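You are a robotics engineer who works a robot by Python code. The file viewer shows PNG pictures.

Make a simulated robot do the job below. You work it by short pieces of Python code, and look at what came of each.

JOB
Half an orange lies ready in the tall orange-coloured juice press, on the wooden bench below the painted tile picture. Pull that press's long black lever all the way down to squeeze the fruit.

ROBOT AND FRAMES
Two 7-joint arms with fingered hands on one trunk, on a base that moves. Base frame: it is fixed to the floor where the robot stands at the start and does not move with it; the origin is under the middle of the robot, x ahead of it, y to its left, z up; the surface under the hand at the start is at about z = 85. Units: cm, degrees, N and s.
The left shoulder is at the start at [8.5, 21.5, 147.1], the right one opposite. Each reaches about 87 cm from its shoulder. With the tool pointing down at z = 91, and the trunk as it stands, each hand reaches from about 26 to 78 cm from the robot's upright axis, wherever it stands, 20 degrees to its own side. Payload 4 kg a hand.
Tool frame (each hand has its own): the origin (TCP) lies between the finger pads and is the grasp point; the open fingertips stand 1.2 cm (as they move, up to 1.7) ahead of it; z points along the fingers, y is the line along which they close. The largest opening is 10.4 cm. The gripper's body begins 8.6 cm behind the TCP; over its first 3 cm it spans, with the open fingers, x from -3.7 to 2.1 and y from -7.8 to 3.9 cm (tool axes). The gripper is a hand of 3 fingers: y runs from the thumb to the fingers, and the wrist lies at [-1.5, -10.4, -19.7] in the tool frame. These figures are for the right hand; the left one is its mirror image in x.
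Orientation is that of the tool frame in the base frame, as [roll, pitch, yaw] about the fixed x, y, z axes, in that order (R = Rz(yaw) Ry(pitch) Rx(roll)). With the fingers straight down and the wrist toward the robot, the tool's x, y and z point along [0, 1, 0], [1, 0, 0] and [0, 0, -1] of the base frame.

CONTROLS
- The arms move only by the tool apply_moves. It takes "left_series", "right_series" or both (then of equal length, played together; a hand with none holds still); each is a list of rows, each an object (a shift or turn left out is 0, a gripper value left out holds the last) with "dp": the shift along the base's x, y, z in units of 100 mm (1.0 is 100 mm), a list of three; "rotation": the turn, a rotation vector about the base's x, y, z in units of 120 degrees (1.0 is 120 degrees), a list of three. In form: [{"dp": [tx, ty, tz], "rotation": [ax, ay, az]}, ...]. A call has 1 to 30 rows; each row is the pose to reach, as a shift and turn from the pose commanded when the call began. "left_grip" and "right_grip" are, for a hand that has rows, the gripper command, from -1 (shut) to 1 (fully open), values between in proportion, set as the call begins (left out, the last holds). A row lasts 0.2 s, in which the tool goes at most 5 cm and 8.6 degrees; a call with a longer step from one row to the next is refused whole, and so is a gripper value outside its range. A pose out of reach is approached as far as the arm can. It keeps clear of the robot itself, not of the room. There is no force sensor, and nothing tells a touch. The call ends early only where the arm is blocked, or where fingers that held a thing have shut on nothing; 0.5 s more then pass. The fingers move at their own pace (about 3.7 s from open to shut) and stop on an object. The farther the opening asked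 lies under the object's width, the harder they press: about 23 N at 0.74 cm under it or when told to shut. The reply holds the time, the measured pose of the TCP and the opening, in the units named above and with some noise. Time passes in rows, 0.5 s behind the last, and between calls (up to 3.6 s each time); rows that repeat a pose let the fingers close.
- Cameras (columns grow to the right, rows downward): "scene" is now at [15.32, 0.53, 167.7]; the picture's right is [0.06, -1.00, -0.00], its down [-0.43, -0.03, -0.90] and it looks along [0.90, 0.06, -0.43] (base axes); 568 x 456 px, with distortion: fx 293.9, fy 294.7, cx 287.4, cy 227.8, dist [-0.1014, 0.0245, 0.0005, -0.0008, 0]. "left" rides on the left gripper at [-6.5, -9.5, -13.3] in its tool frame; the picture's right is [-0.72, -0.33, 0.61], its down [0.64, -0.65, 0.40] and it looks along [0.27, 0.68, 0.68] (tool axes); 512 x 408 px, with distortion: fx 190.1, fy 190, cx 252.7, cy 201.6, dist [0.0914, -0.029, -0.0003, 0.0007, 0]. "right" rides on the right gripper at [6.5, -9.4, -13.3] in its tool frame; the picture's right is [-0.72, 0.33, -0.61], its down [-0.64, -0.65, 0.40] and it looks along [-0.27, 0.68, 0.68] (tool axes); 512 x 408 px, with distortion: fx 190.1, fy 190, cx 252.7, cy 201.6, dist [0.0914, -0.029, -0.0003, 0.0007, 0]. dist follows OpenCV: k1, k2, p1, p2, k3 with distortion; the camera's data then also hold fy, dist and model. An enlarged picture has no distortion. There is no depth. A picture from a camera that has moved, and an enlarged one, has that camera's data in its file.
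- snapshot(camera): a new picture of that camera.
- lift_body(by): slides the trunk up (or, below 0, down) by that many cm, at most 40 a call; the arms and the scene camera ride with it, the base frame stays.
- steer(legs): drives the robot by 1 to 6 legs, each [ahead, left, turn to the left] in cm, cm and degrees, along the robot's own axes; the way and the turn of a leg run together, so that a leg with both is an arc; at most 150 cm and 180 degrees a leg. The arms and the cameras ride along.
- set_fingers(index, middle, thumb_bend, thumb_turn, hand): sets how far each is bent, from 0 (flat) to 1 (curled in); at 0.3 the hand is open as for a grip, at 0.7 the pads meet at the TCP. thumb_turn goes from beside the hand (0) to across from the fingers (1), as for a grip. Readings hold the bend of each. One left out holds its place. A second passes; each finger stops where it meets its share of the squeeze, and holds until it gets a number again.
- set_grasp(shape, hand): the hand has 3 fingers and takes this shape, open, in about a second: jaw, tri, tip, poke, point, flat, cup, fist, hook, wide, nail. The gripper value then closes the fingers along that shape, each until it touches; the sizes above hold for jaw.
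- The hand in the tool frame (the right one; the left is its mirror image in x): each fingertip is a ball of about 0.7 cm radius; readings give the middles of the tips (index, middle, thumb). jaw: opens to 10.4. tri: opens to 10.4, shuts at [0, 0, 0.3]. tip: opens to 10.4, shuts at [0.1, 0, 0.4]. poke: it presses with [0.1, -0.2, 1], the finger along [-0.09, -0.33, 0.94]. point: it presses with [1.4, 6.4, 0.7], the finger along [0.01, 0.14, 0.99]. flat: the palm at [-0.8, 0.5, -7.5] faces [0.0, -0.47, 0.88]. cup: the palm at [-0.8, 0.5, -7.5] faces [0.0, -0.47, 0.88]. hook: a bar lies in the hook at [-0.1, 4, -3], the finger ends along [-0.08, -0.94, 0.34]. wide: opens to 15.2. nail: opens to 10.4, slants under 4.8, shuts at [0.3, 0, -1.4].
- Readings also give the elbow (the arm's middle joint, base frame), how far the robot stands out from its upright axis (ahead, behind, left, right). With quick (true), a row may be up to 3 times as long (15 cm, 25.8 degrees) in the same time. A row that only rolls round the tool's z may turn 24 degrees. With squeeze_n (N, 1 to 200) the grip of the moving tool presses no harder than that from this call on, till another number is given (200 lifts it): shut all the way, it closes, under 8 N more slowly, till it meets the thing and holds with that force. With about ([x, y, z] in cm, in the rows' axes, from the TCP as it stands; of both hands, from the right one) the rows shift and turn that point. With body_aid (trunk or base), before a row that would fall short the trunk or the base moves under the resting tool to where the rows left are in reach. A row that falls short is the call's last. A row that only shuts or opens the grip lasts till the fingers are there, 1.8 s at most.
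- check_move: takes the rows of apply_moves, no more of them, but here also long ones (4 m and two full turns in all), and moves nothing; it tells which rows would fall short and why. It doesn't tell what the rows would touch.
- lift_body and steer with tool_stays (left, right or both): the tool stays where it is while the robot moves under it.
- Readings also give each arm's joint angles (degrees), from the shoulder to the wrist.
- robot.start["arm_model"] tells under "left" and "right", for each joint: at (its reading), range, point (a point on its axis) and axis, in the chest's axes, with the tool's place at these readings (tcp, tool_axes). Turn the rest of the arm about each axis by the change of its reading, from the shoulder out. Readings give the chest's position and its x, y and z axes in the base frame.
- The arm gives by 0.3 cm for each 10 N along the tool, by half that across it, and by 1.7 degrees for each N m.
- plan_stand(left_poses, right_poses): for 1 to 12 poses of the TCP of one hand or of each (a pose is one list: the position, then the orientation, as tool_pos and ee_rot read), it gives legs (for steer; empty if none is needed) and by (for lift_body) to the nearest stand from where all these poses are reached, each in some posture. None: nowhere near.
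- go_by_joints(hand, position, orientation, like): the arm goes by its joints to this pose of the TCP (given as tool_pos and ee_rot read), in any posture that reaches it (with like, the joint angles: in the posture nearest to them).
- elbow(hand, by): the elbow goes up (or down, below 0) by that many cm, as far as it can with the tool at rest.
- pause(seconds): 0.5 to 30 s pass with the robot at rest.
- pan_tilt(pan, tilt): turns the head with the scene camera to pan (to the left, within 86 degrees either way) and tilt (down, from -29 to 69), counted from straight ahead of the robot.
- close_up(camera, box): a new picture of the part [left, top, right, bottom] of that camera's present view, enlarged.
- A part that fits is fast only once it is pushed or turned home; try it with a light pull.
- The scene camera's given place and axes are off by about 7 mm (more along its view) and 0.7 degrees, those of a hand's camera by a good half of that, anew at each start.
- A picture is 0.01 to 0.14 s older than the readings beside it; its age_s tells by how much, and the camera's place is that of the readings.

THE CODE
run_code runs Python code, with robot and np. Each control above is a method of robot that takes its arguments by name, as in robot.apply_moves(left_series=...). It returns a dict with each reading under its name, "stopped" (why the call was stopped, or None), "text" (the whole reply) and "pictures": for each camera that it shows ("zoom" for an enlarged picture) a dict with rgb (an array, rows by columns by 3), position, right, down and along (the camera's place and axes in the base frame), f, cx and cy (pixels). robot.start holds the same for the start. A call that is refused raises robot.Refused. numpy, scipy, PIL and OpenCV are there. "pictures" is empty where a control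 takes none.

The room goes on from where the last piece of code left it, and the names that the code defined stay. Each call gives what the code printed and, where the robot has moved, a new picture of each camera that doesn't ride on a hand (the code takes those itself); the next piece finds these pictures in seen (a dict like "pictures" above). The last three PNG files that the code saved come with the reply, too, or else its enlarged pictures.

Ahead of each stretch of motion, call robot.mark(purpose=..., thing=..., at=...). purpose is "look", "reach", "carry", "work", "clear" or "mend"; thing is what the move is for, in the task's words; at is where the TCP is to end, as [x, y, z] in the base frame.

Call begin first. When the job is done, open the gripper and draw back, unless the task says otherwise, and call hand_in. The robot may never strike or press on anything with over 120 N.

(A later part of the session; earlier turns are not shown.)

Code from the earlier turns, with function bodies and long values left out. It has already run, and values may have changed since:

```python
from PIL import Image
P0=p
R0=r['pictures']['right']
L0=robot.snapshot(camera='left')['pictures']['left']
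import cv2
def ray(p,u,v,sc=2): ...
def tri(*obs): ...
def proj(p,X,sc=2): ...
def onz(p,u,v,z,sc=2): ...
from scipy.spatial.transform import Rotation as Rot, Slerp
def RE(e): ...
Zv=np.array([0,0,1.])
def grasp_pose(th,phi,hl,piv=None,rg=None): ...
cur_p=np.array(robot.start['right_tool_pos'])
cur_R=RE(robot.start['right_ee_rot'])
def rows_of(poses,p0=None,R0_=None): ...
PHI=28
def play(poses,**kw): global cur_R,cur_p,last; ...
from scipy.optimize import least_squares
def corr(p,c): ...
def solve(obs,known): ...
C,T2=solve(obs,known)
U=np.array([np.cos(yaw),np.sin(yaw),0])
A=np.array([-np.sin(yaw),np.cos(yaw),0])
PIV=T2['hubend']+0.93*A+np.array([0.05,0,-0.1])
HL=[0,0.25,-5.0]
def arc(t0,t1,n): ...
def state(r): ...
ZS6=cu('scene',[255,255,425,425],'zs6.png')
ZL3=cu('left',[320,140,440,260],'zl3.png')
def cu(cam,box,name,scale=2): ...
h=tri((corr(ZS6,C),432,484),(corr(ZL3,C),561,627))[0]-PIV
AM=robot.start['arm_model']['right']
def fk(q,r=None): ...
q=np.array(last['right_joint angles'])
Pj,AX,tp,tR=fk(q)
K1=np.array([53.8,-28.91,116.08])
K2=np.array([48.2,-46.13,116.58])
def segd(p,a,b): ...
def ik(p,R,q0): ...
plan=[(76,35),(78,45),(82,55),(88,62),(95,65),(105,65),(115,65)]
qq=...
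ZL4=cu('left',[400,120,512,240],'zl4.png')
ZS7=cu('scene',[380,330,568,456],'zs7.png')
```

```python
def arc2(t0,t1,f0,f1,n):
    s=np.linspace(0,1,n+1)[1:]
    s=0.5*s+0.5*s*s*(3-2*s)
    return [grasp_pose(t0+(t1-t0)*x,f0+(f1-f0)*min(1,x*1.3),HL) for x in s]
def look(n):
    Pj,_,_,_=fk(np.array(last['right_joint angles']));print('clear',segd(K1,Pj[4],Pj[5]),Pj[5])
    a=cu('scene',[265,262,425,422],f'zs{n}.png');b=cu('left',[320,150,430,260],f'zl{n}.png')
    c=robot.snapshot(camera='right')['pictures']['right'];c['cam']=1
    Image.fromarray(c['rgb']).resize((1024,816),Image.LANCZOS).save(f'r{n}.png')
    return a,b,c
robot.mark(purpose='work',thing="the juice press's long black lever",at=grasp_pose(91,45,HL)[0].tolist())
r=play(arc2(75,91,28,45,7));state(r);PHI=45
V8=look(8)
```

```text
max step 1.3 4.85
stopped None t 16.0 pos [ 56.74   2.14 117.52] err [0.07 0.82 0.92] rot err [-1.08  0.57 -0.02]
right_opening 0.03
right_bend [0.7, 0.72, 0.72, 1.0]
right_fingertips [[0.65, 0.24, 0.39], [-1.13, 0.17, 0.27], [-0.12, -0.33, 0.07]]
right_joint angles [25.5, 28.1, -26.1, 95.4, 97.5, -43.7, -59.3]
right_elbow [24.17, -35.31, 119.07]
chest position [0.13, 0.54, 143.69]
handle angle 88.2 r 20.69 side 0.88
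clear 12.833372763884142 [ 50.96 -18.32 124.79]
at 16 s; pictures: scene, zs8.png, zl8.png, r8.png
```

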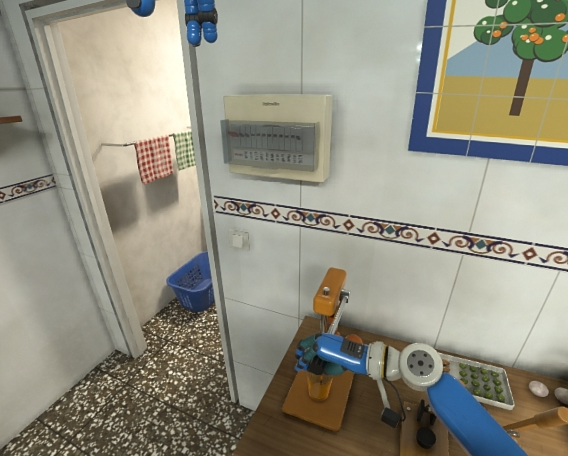

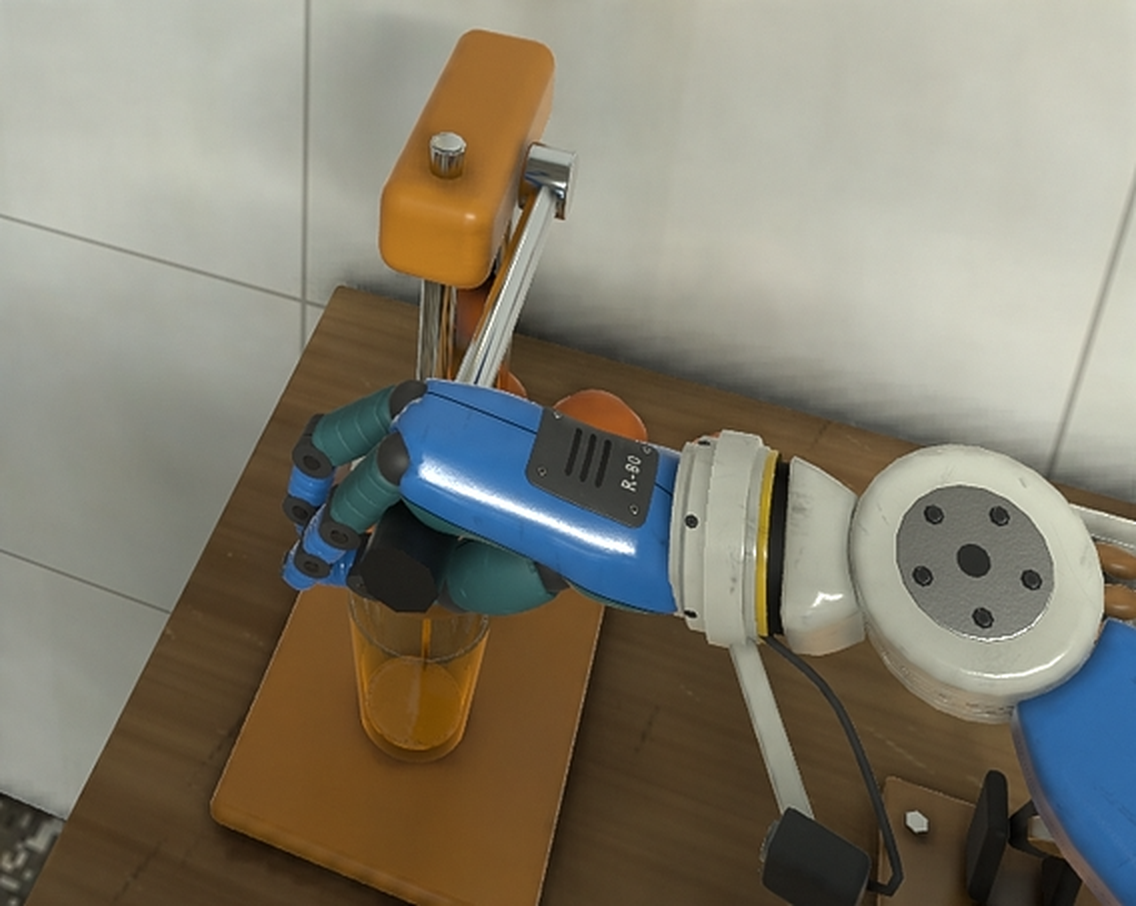

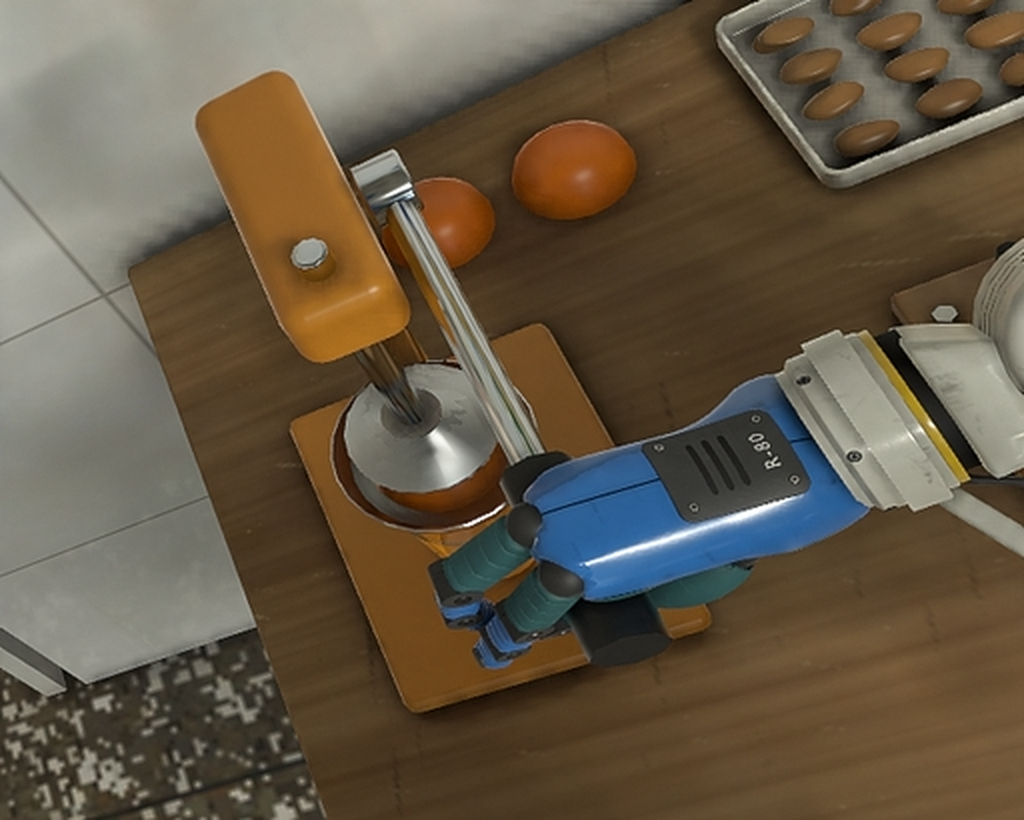

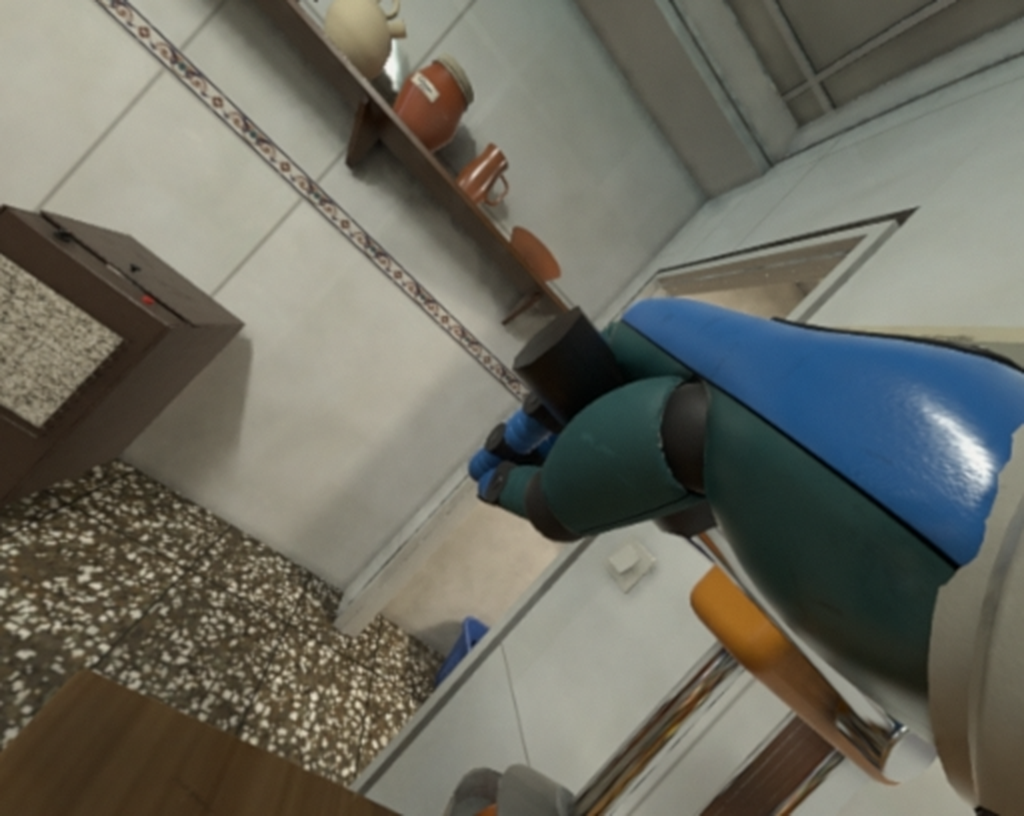

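```python
def meas(V,ram,ht):
    a,b,c=[corr(v,C) for v in V]
    print('ram',tri((a,*ram[0]),(b,*ram[1])))
    x,e=tri(*[(v,*uv) for v,uv in zip((a,b,c),ht) if uv is not None]);h=x-PIV
    print('htop',x,e,'angle',np.degrees(np.arctan2(-h@U,h[2])),np.hypot(h@U,h[2]),h@A)
    mp=np.array(last['right_tool_pos']);mR=RE(last['right_ee_rot'])
    print('in hand',mR.inv().apply(PIV+h*20.5/24.5-mp))
meas(V8,[(448,141),(309,252)],[(398,580),(627,640),(549,337)])
print(last['text'])
```

```text
ram (array([ 72.39,  -3.25, 124.75]), [0.01, 0.01])
htop [ 51.78  -0.84 122.69] [0.28, 0.28, 0.09] angle 85.2555072015694 24.482270934995373 -0.23310382764768203
in hand [-0.28  0.21 -6.5 ]
t: 16.0
left_tool_pos: [42.69, 11.99, 172.56]
left_ee_rot: [180.0, 0.2, 89.9]
left_opening: 10.36
left_shape: jaw
left_bend: [0.3, 0.3, 0.3, 0.97]
left_fingertips: [[-0.54, 5.72, 0.35], [1.08, 5.89, 0.33], [0.02, -5.93, 0.25]]
left_joint angles: [132.6, 60.3, -58.4, 83.0, 100.4, -115.3, 56.7]
left_elbow: [25.74, 35.26, 170.31]
right_tool_pos: [56.74, 2.14, 117.52]
right_ee_rot: [136.2, 0.8, 161.7]
right_opening: 0.03
right_shape: jaw
right_bend: [0.7, 0.72, 0.72, 1.0]
right_fingertips: [[0.65, 0.24, 0.39], [-1.13, 0.17, 0.27], [-0.12, -0.33, 0.07]]
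right_joint angles: [25.5, 28.1, -26.1, 95.4, 97.5, -43.7, -59.3]
right_elbow: [24.17, -35.31, 119.07]
right joints allow a turn about the tool's z of: [20.0, -150.0]
trunk travel left (down, up): [-85.2, 8.8]
robot x, y, heading: [0.22, 0.12, 0.1]
stands out: [59.1, 34.6, 43.5, 42.5]
chest position: [0.13, 0.54, 143.69]
chest axes: [[1.0, 0.0001, -0.0014], [-0.0001, 1.0, -0.0039], [0.0014, 0.0039, 1.0]]
head pan, tilt: [3.6, 25.3]
at 16 s; pictures: none, as the robot has not moved
```

```python
HL=[0,0.25,-6.0]
def hang(r):
    mp=np.array(r['right_tool_pos']);mR=RE(r['right_ee_rot'])
    h=mp+mR.apply(HL)-PIV
    return np.degrees(np.arctan2(-h@U,h[2]))
def lin(goal,n):
    sl=Slerp([0,1],Rot.concatenate([cur_R,goal[1]]))
    return [(cur_p+(goal[0]-cur_p)*s,sl(s)) for s in np.linspace(0,1,n+1)[1:]]
th=89.0;a0=hang(last);print(a0)
robot.mark(purpose='work',thing="the juice press's long black lever",at=grasp_pose(101,PHI,HL)[0].tolist())
while th<100:
    th+=4
    r=play(lin(grasp_pose(th,PHI,HL),2));state(r)
    a=hang(r);print('cmd',th,'got',a,'gain',a-a0,'lag',th-a)
    g_=a-a0;a0=a
    if r['stopped'] or g_<2 or th-a>5: break
V9=look(9)
```

```text
86.24426633143963
max step 0.8 1.0
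stopped None t 16.9 pos [ 56.91   2.42 117.16] err [-0.17  0.49  1.98] rot err [-0.92  0.73 -0.35]
right_opening 0.03
right_bend [0.7, 0.71, 0.69, 1.0]
right_fingertips [[0.72, 0.07, 0.38], [-1.13, 0.4, 0.43], [-0.06, -0.68, 0.16]]
right_joint angles [25.7, 27.1, -26.4, 94.0, 97.0, -43.1, -61.5]
right_elbow [23.92, -34.58, 119.17]
chest position [-0.29, 0.14, 143.72]
handle angle 87.3 r 20.80 side 0.50
cmd 93.0 got 87.28046281290085 gain 1.036196481461218 lag 5.719537187099149
clear 12.73040663932057 [ 50.86 -18.24 124.33]
at 17 s; pictures: scene, zs9.png, zl9.png, r9.png
```

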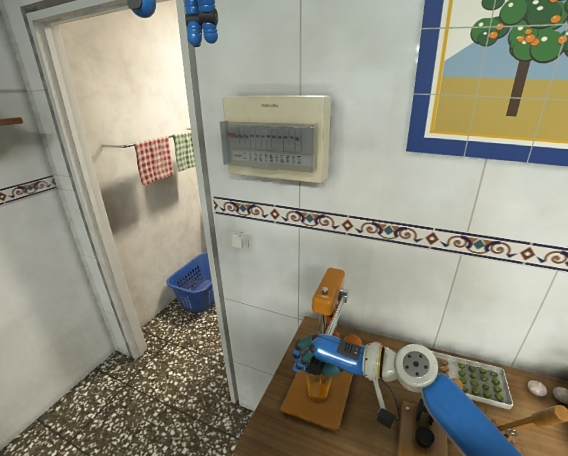

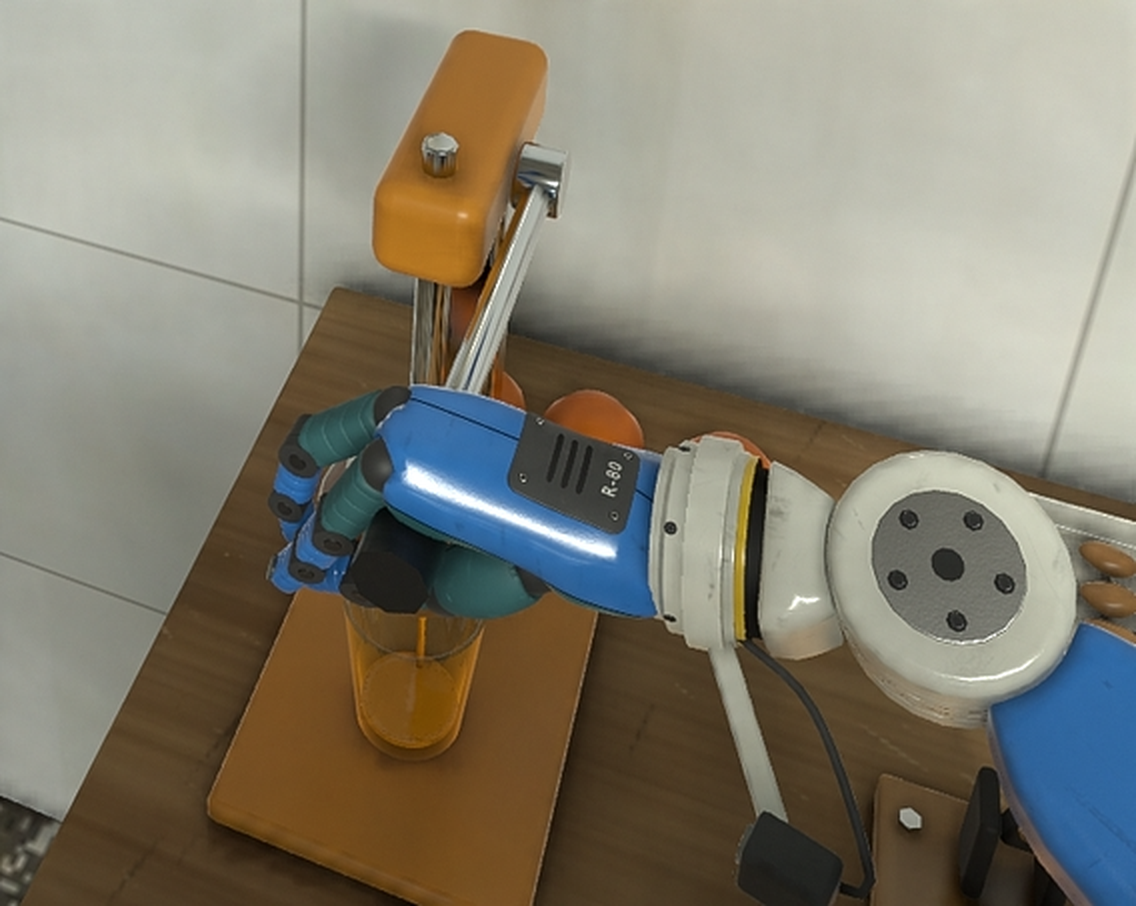

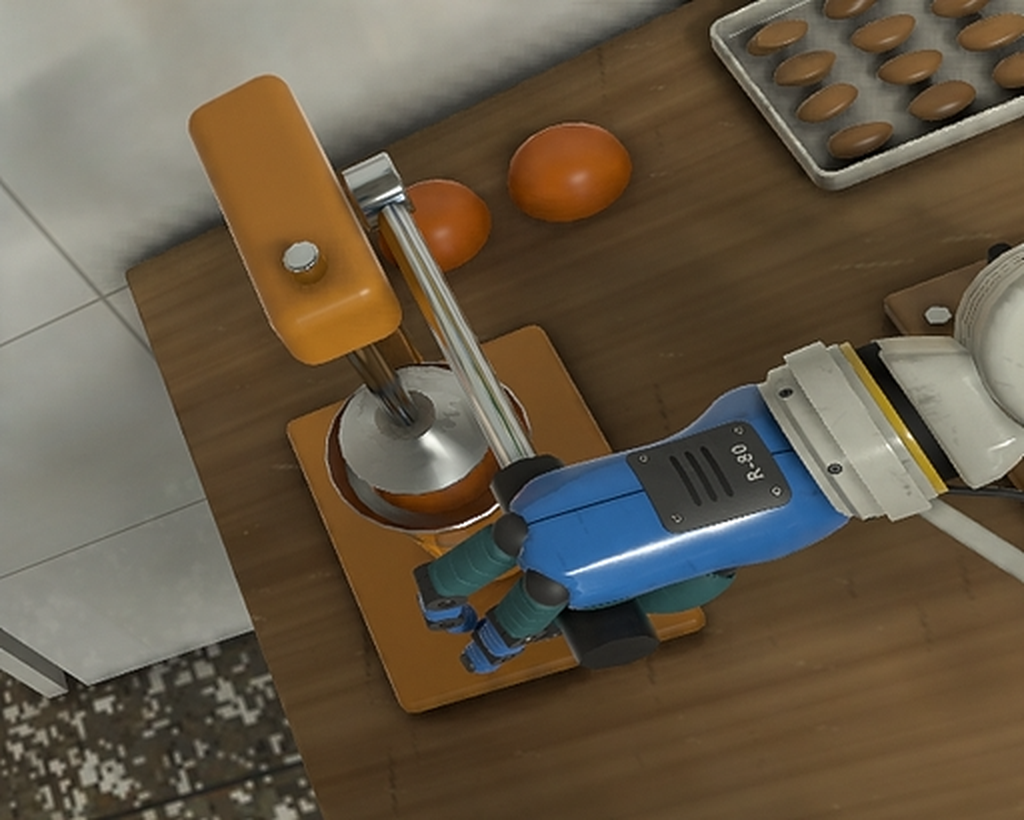

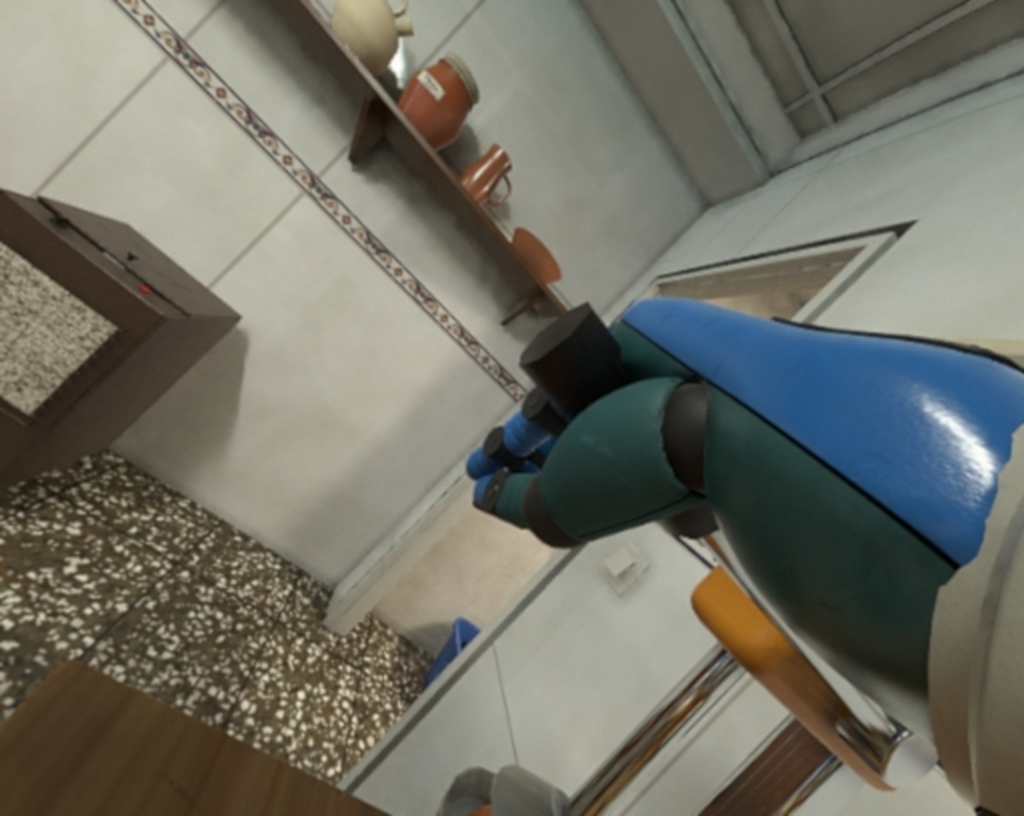

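```python
meas(V9,[(440,143),(301,256)],[(389,582),(615,644),(556,335)])
print(last['chest axes'])
a=cu('scene',[295,355,345,405],'g.png');b=cu('left',[340,185,390,235],'c.png');c=cu('right',[200,340,330,408],'d.png')
```

```text
ram (array([ 72.28,  -3.31, 124.7 ]), [0.1, 0.1])
htop [ 51.77  -0.9  122.23] [0.26, 0.26, 0.07] angle 86.31948402060716 24.43597201266163 -0.28987918217950653
in hand [-0.39 -0.07 -6.73]
[[1.0, -0.0002, 0.0018], [0.0002, 1.0, -0.0018], [-0.0018, 0.0018, 1.0]]
at 17 s; pictures: g.png, c.png, d.png
```

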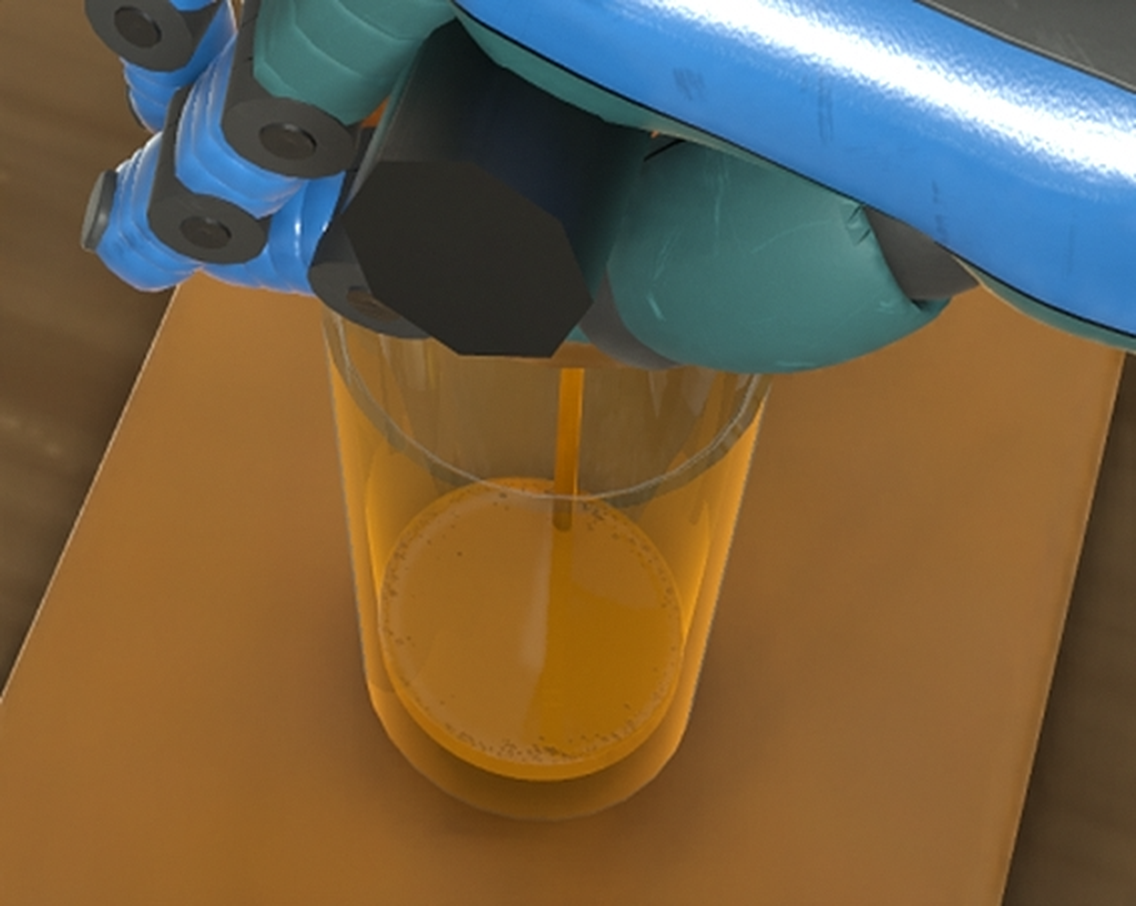

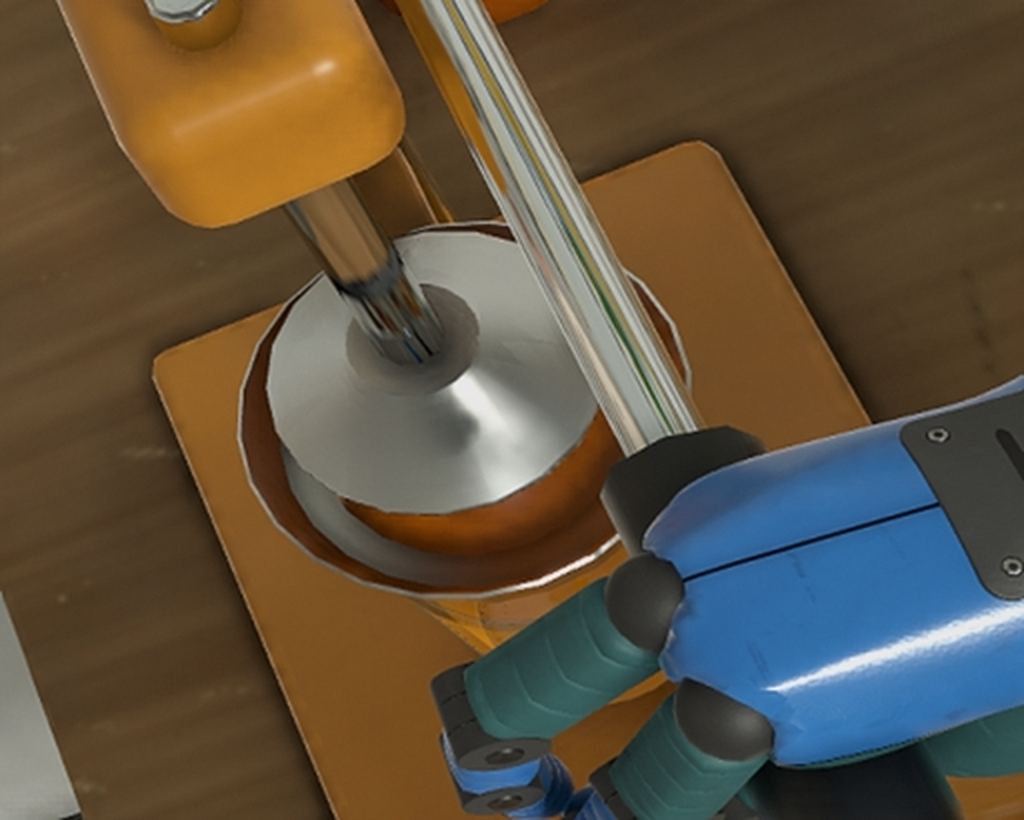

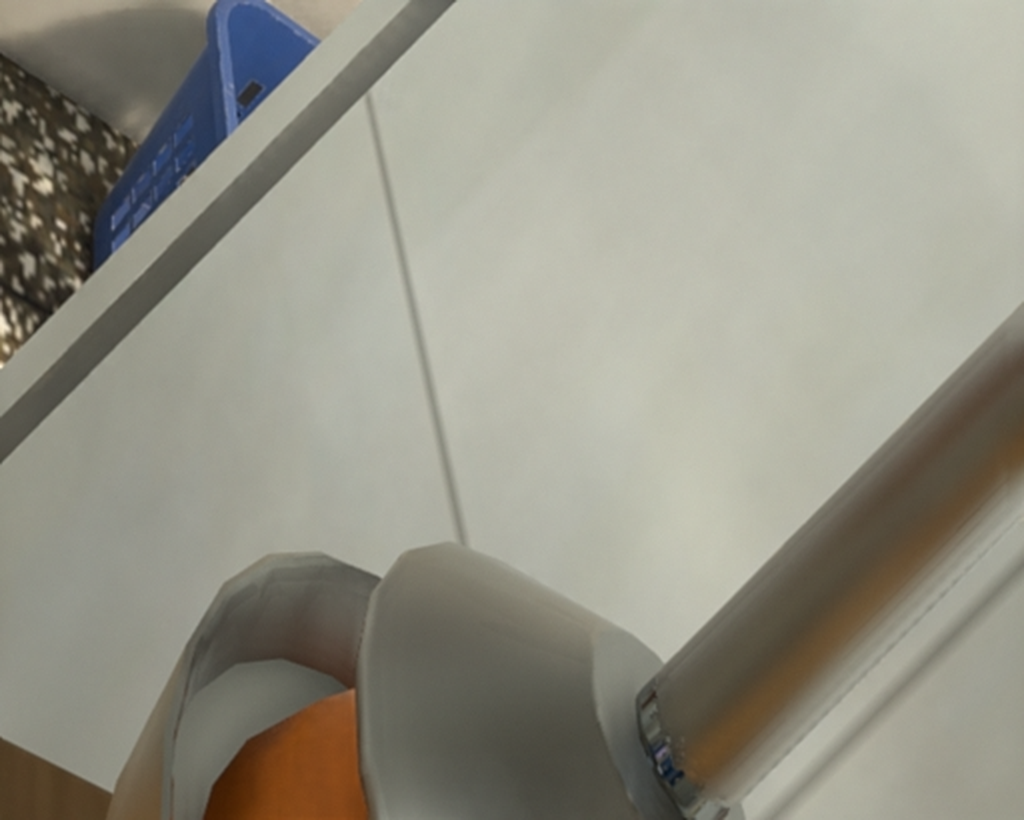

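```python
robot.mark(purpose='work',thing="the juice press's long black lever",at=list(last['right_tool_pos']))
r=robot.pause(seconds=2);last=r
print(r['right_tool_pos'],r['right_ee_rot'],hang(r),r['chest position'],r['chest axes'],r['right_joint angles'],r['t'])
V10=look(10)
a2=cu('scene',[295,355,345,405],'g2.png');b2=cu('left',[340,185,390,235],'c2.png');c2=cu('right',[200,340,330,408],'d2.png')
```

```text
[56.91, 2.41, 117.13] [136.3, 2.7, 161.9] 87.3221252291617 [-0.28, 0.14, 143.7] [[1.0, 0.0, 0.0017], [0.0, 1.0, -0.0016], [-0.0017, 0.0016, 1.0]] [26.0, 27.1, -26.5, 93.9, 97.1, -43.5, -61.8] 18.9
clear 12.772894481250757 [ 50.98 -18.14 124.44]
at 19 s; pictures: scene, g2.png, c2.png, d2.png
```

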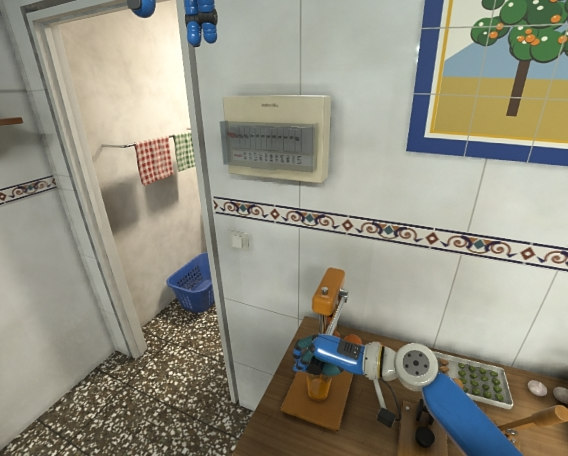

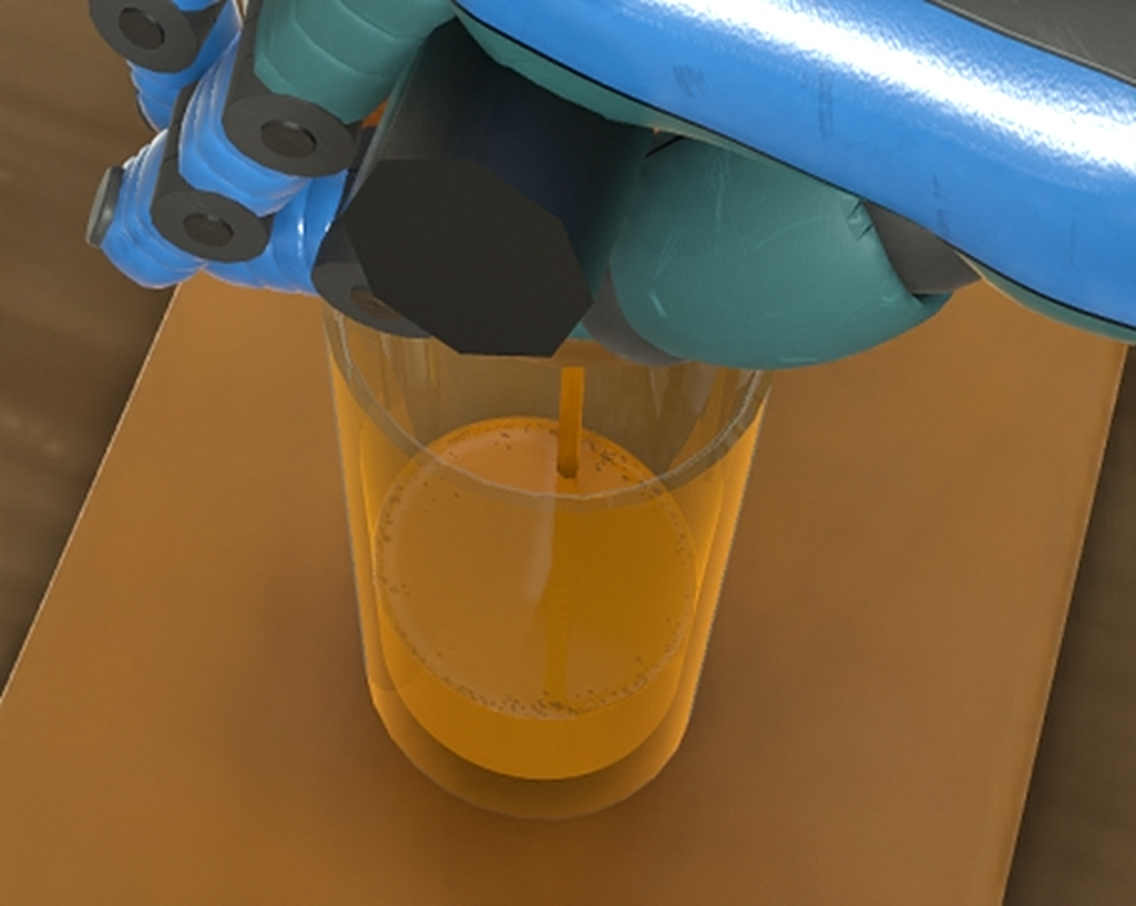

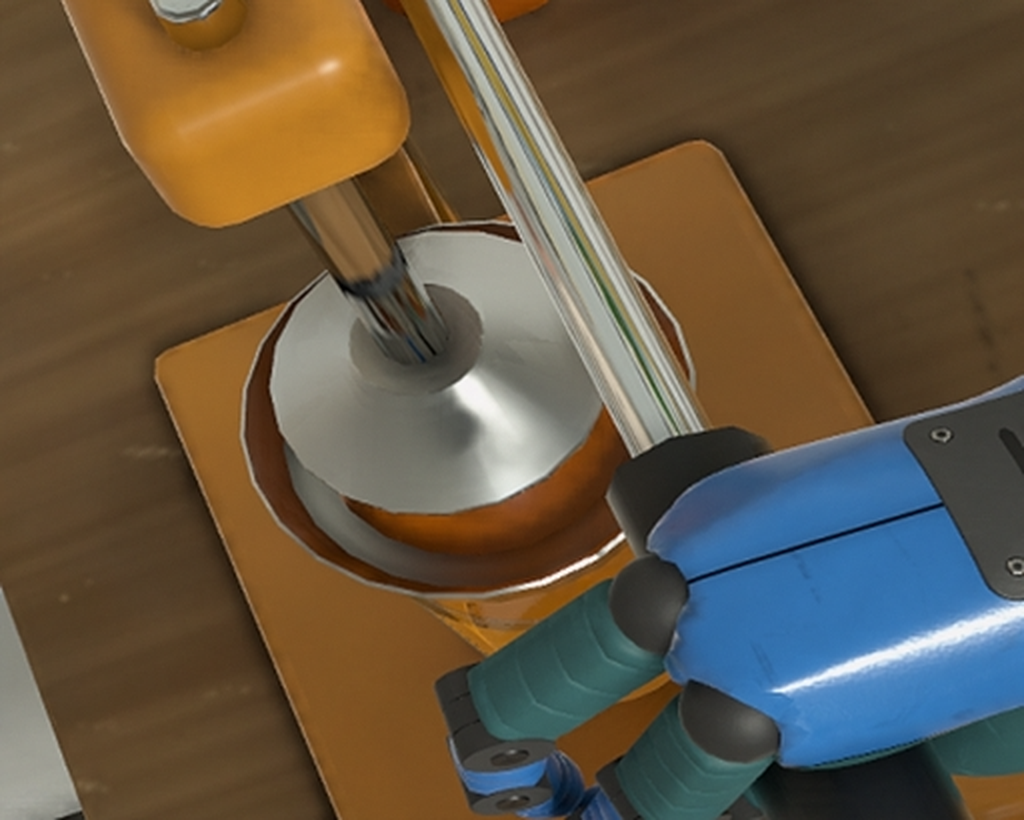

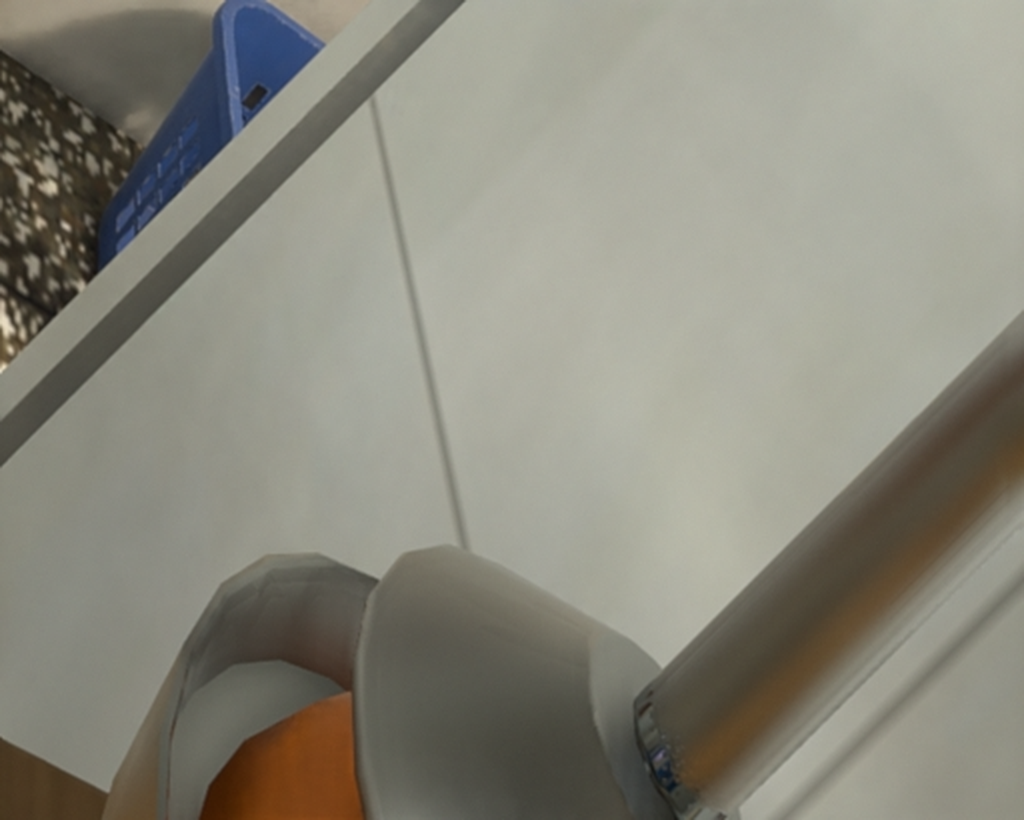

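```python
def track(pa,pb,uv,w=12):
    ga=cv2.cvtColor(np.ascontiguousarray(pa['rgb']),cv2.COLOR_RGB2GRAY);gb=cv2.cvtColor(np.ascontiguousarray(pb['rgb']),cv2.COLOR_RGB2GRAY)
    k=8;u,v=int(uv[0]/2),int(uv[1]/2);m=9
    t=cv2.resize(ga[v-w:v+w,u-w:u+w],None,fx=k,fy=k,interpolation=cv2.INTER_CUBIC)
    s=cv2.resize(gb[v-w-m:v+w+m,u-w-m:u+w+m],None,fx=k,fy=k,interpolation=cv2.INTER_CUBIC)
    R=cv2.matchTemplate(s,t,cv2.TM_CCOEFF_NORMED);_,mx,_,l=cv2.minMaxLoc(R)
    return (np.array(l)/k-m)*2,round(mx,2)
for k,uv,w in [('ramtop',(448,141),8),('head back',(475,50),14),('head front',(395,262),12),('hub',(562,160),10),('handle',(400,598),12),('FL',(218,808),12),('benchcorner',(338,292),12),('glass',(380,745),10)]:
    print(k,track(V8[0],V9[0],uv,w),track(V9[0],V10[0],uv,w))
for k,uv,w in [('ramtop',(309,252),9),('head back',(275,80),12),('head front',(320,350),10),('boss',(411,420),12),('cone',(360,465),10),('cup',(375,515),10),('handle',(630,655),12),('FL',(416,705),12)]:
    print('L',k,track(V8[1],V9[1],uv,w))
S=corr(V9[0],C)
tip=lambda t:PIV+24.45*(np.cos(np.radians(t))*Zv-np.sin(np.radians(t))*U)
print('px per deg',proj(S,tip(87))-proj(S,tip(86)),'ram px per deg',proj(S,[72.3,-3.3,124.7-.076])-proj(S,[72.3,-3.3,124.7]))
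for X in (tip(86),[72.3,-3.3,124.7],PIV,T2['FL'],T2['benchBL']): print('cam shift',proj(corr(V9[0],C),X)-proj(corr(V8[0],C),X))
im=np.hstack([v[2]['rgb'][368:408,210:300] for v in (V8,V9)])
Image.fromarray(im).resize((1440,320),Image.LANCZOS).save('cmp.png')
```

```text
ramtop (array([-8.  ,  0.25]), 0.92) (array([ 0. , -0.5]), 0.91)
head back (array([-6.5,  0.5]), 1.0) (array([ 0.25, -0.5 ]), 1.0)
head front (array([-6.25, -0.75]), 0.96) (array([ 0. , -0.5]), 0.96)
hub (array([-8.  , -0.75]), 0.99) (array([ 0.  , -0.75]), 0.99)
handle (array([-8.75,  1.  ]), 0.97) (array([ 0.25, -0.25]), 0.99)
FL (array([-3.5, -2. ]), 0.98) (array([ 0.25, -0.25]), 0.99)
benchcorner (array([-3. ,  1.5]), 0.99) (array([ 0.25, -0.25]), 1.0)
glass (array([-4.25, -1.75]), 0.96) (array([0.5, 0. ]), 0.96)
L ramtop (array([-8.5 ,  3.25]), 0.95)
L head back (array([-7.5 ,  3.75]), 1.0)
L head front (array([-7.75,  2.  ]), 0.99)
L boss (array([-6.75,  2.  ]), 0.97)
L cone (array([-5.5,  1.5]), 0.99)
L cup (array([-5.  ,  1.75]), 0.97)
L handle (array([-9.75,  2.  ]), 0.98)
L FL (array([-4. ,  0.5]), 0.99)
px per deg [-0.68  9.43] ram px per deg [-0.09  1.38]
cam shift [-9.22 -6.18]
cam shift [-7.6  -0.94]
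cam shift [-7.65 -1.01]
cam shift [-3.71 -2.03]
cam shift [-3.12  1.34]
at 19 s; pictures: cmp.png
```

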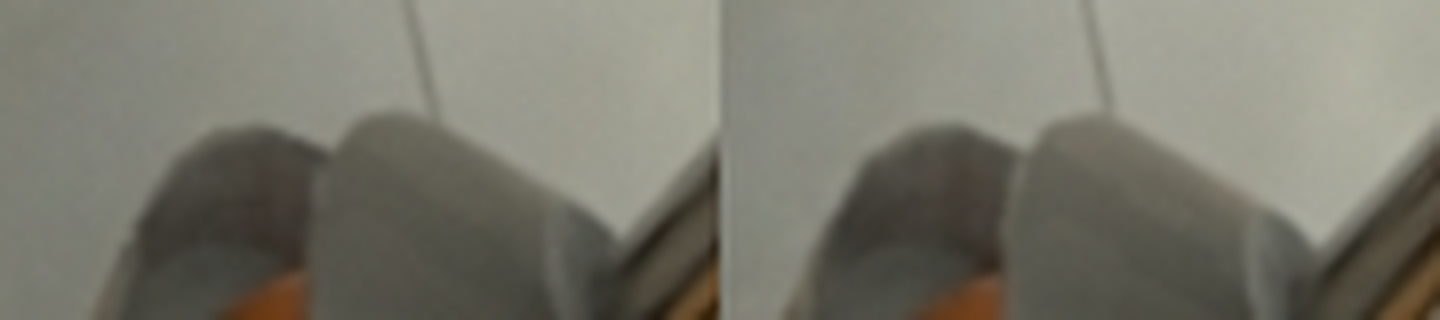

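```python
mp=np.array(last['right_tool_pos']);zt=cur_R.as_matrix()[:,2]
relax=mp-np.array([-0.05,0.25,0.3])
END=relax-zt*13+np.array([-4,0,4])
robot.mark(purpose='clear',thing="the juice press's long black lever",at=END.tolist())
poses=lin((relax,cur_R),5)+[(relax-zt*d,cur_R) for d in (0.2,0.45,0.8,1.2,1.7,2.2)]
r=play(poses,right_grip=1)
V11=look(11)
for k,uv,w in [('ramtop',(440,143),8),('hub',(554,160),10),('handle',(391,599),12)]: print(k,track(V10[0],V11[0],uv,w))
for X in ([72.3,-3.3,124.7],PIV,tip(86)): print('cam shift',proj(corr(V11[0],C),X)-proj(corr(V10[0],C),X))
```

```text
max step 0.5 0.0
stopped None t 22.3 pos [ 56.22   0.9  118.61] err [-0.17  0.19  0.23] rot err [-0.   0.   0.1]
right_opening 10.1
right_bend [0.31, 0.3, 0.32, 0.97]
right_fingertips [[0.65, 5.66, 0.3], [-1.09, 5.93, 0.38], [-0.02, -5.96, 0.18]]
right_joint angles [24.1, 28.7, -24.5, 97.9, 97.7, -44.1, -60.9]
right_elbow [23.01, -35.71, 118.96]
chest position [0.45, 0.06, 143.7]
clear 12.685023864514122 [ 50.54 -19.52 125.37]
ramtop (array([-3.75, -3.  ]), 0.89)
hub (array([-3.,  0.]), 0.99)
handle (array([-11.25, -16.5 ]), 0.86)
cam shift [-3.93  0.43]
cam shift [-2.86  0.15]
cam shift [-5.81  6.44]
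at 22 s; pictures: scene, zs11.png, zl11.png, r11.png
```

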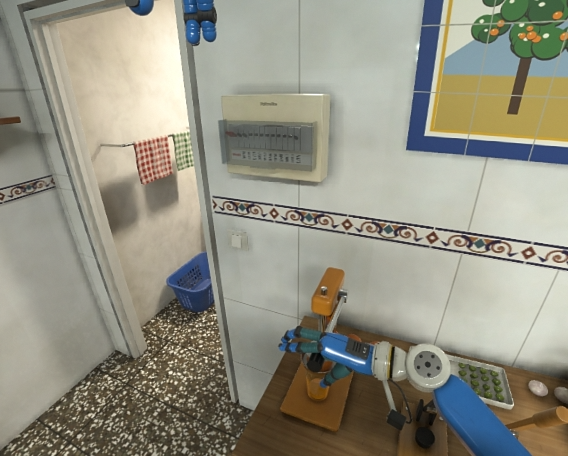

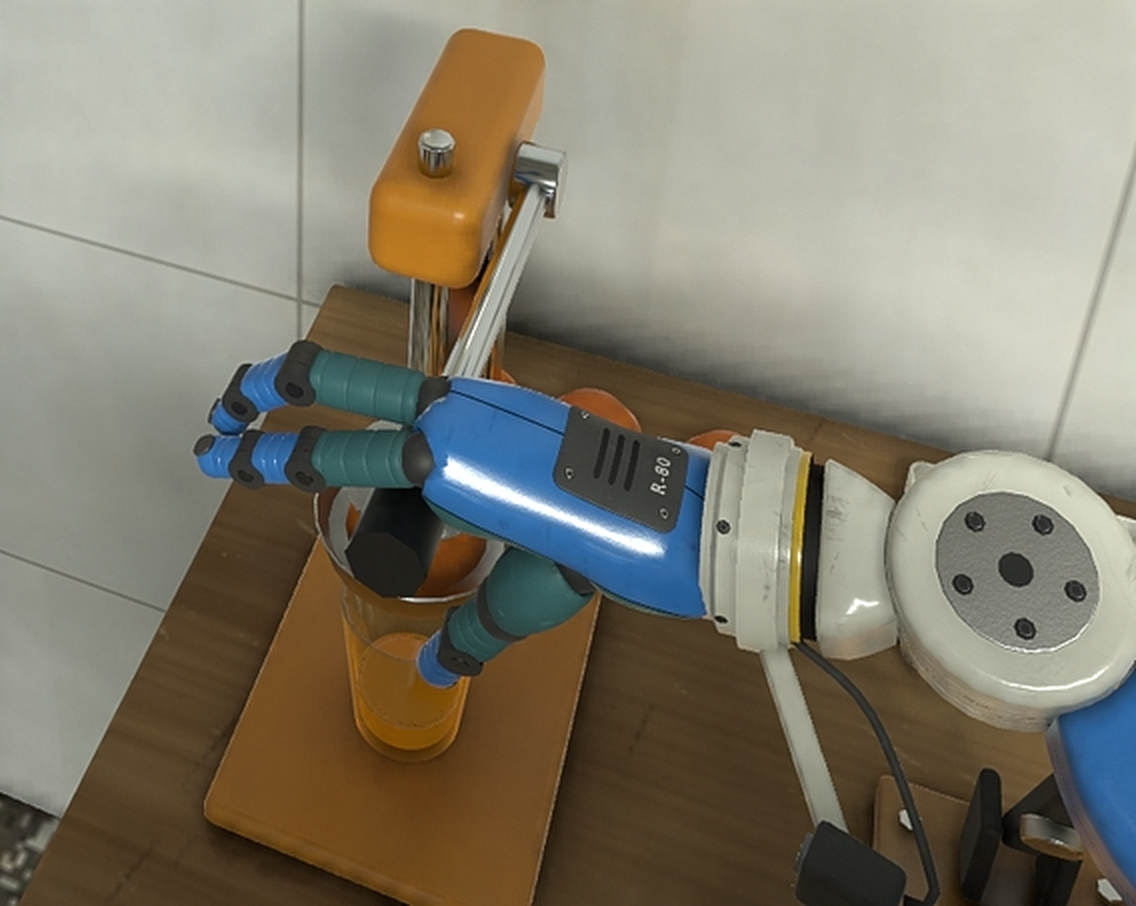

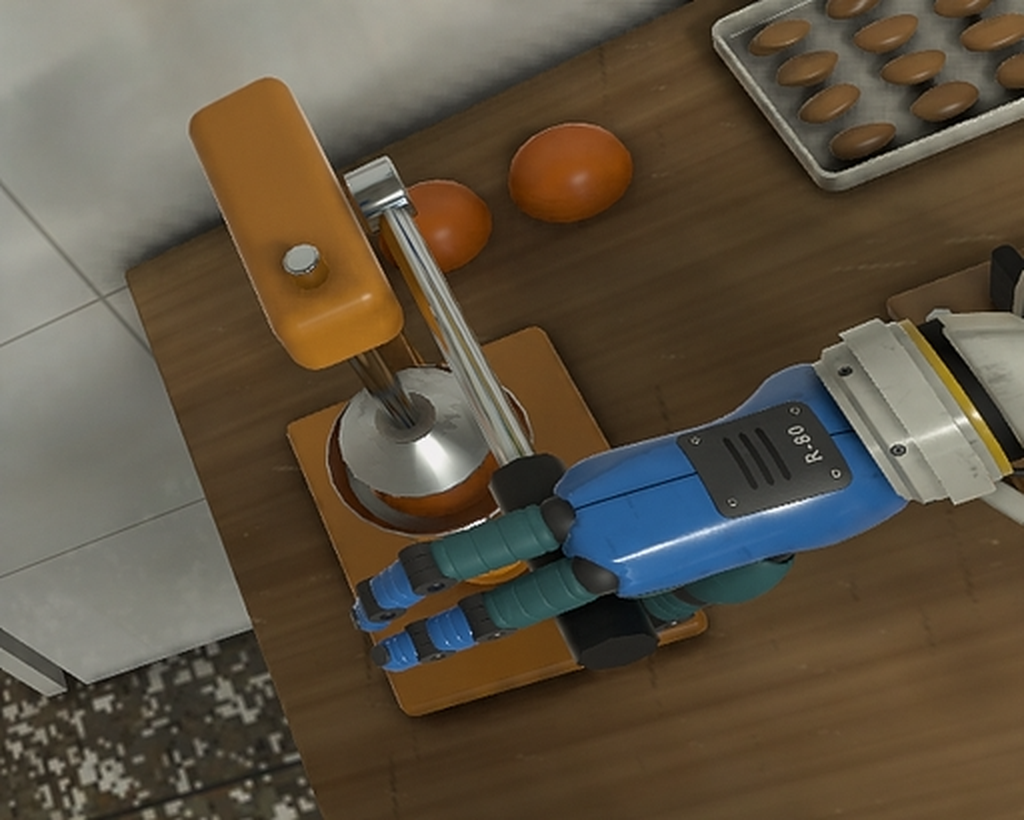

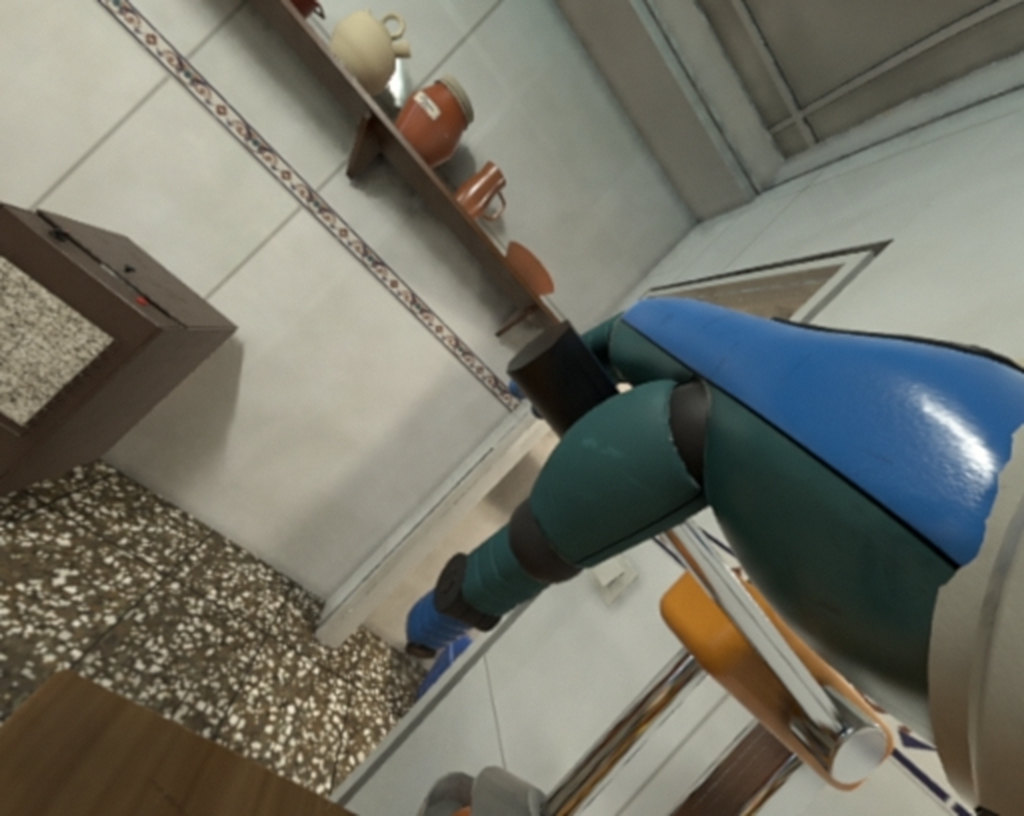

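```python
meas(V11,[(436,138),(301,258)],[(386,562),(617,645),(540,348)])
V12=look(12)
for k,uv,w in [('ramtop',(436,140),8),('hub',(551,160),10),('handle',(385,585),12)]: print(k,track(V11[0],V12[0],uv,w))
c2=cu('right',[240,140,340,230],'d3.png');a2=cu('scene',[295,335,355,405],'g3.png')
```

```text
ram (array([ 72.63,  -3.24, 124.68]), [0.03, 0.03])
htop [ 51.94  -0.89 123.26] [0.22, 0.17, 0.08] angle 83.88391437500685 24.372053205611074 -0.2277926935470931
in hand [-0.67  0.84 -5.1 ]
clear 12.685023864514122 [ 50.54 -19.52 125.37]
ramtop (array([0., 0.]), 1.0)
hub (array([0., 0.]), 1.0)
handle (array([0., 0.]), 1.0)
at 22 s; pictures: r12.png, d3.png, g3.png
```

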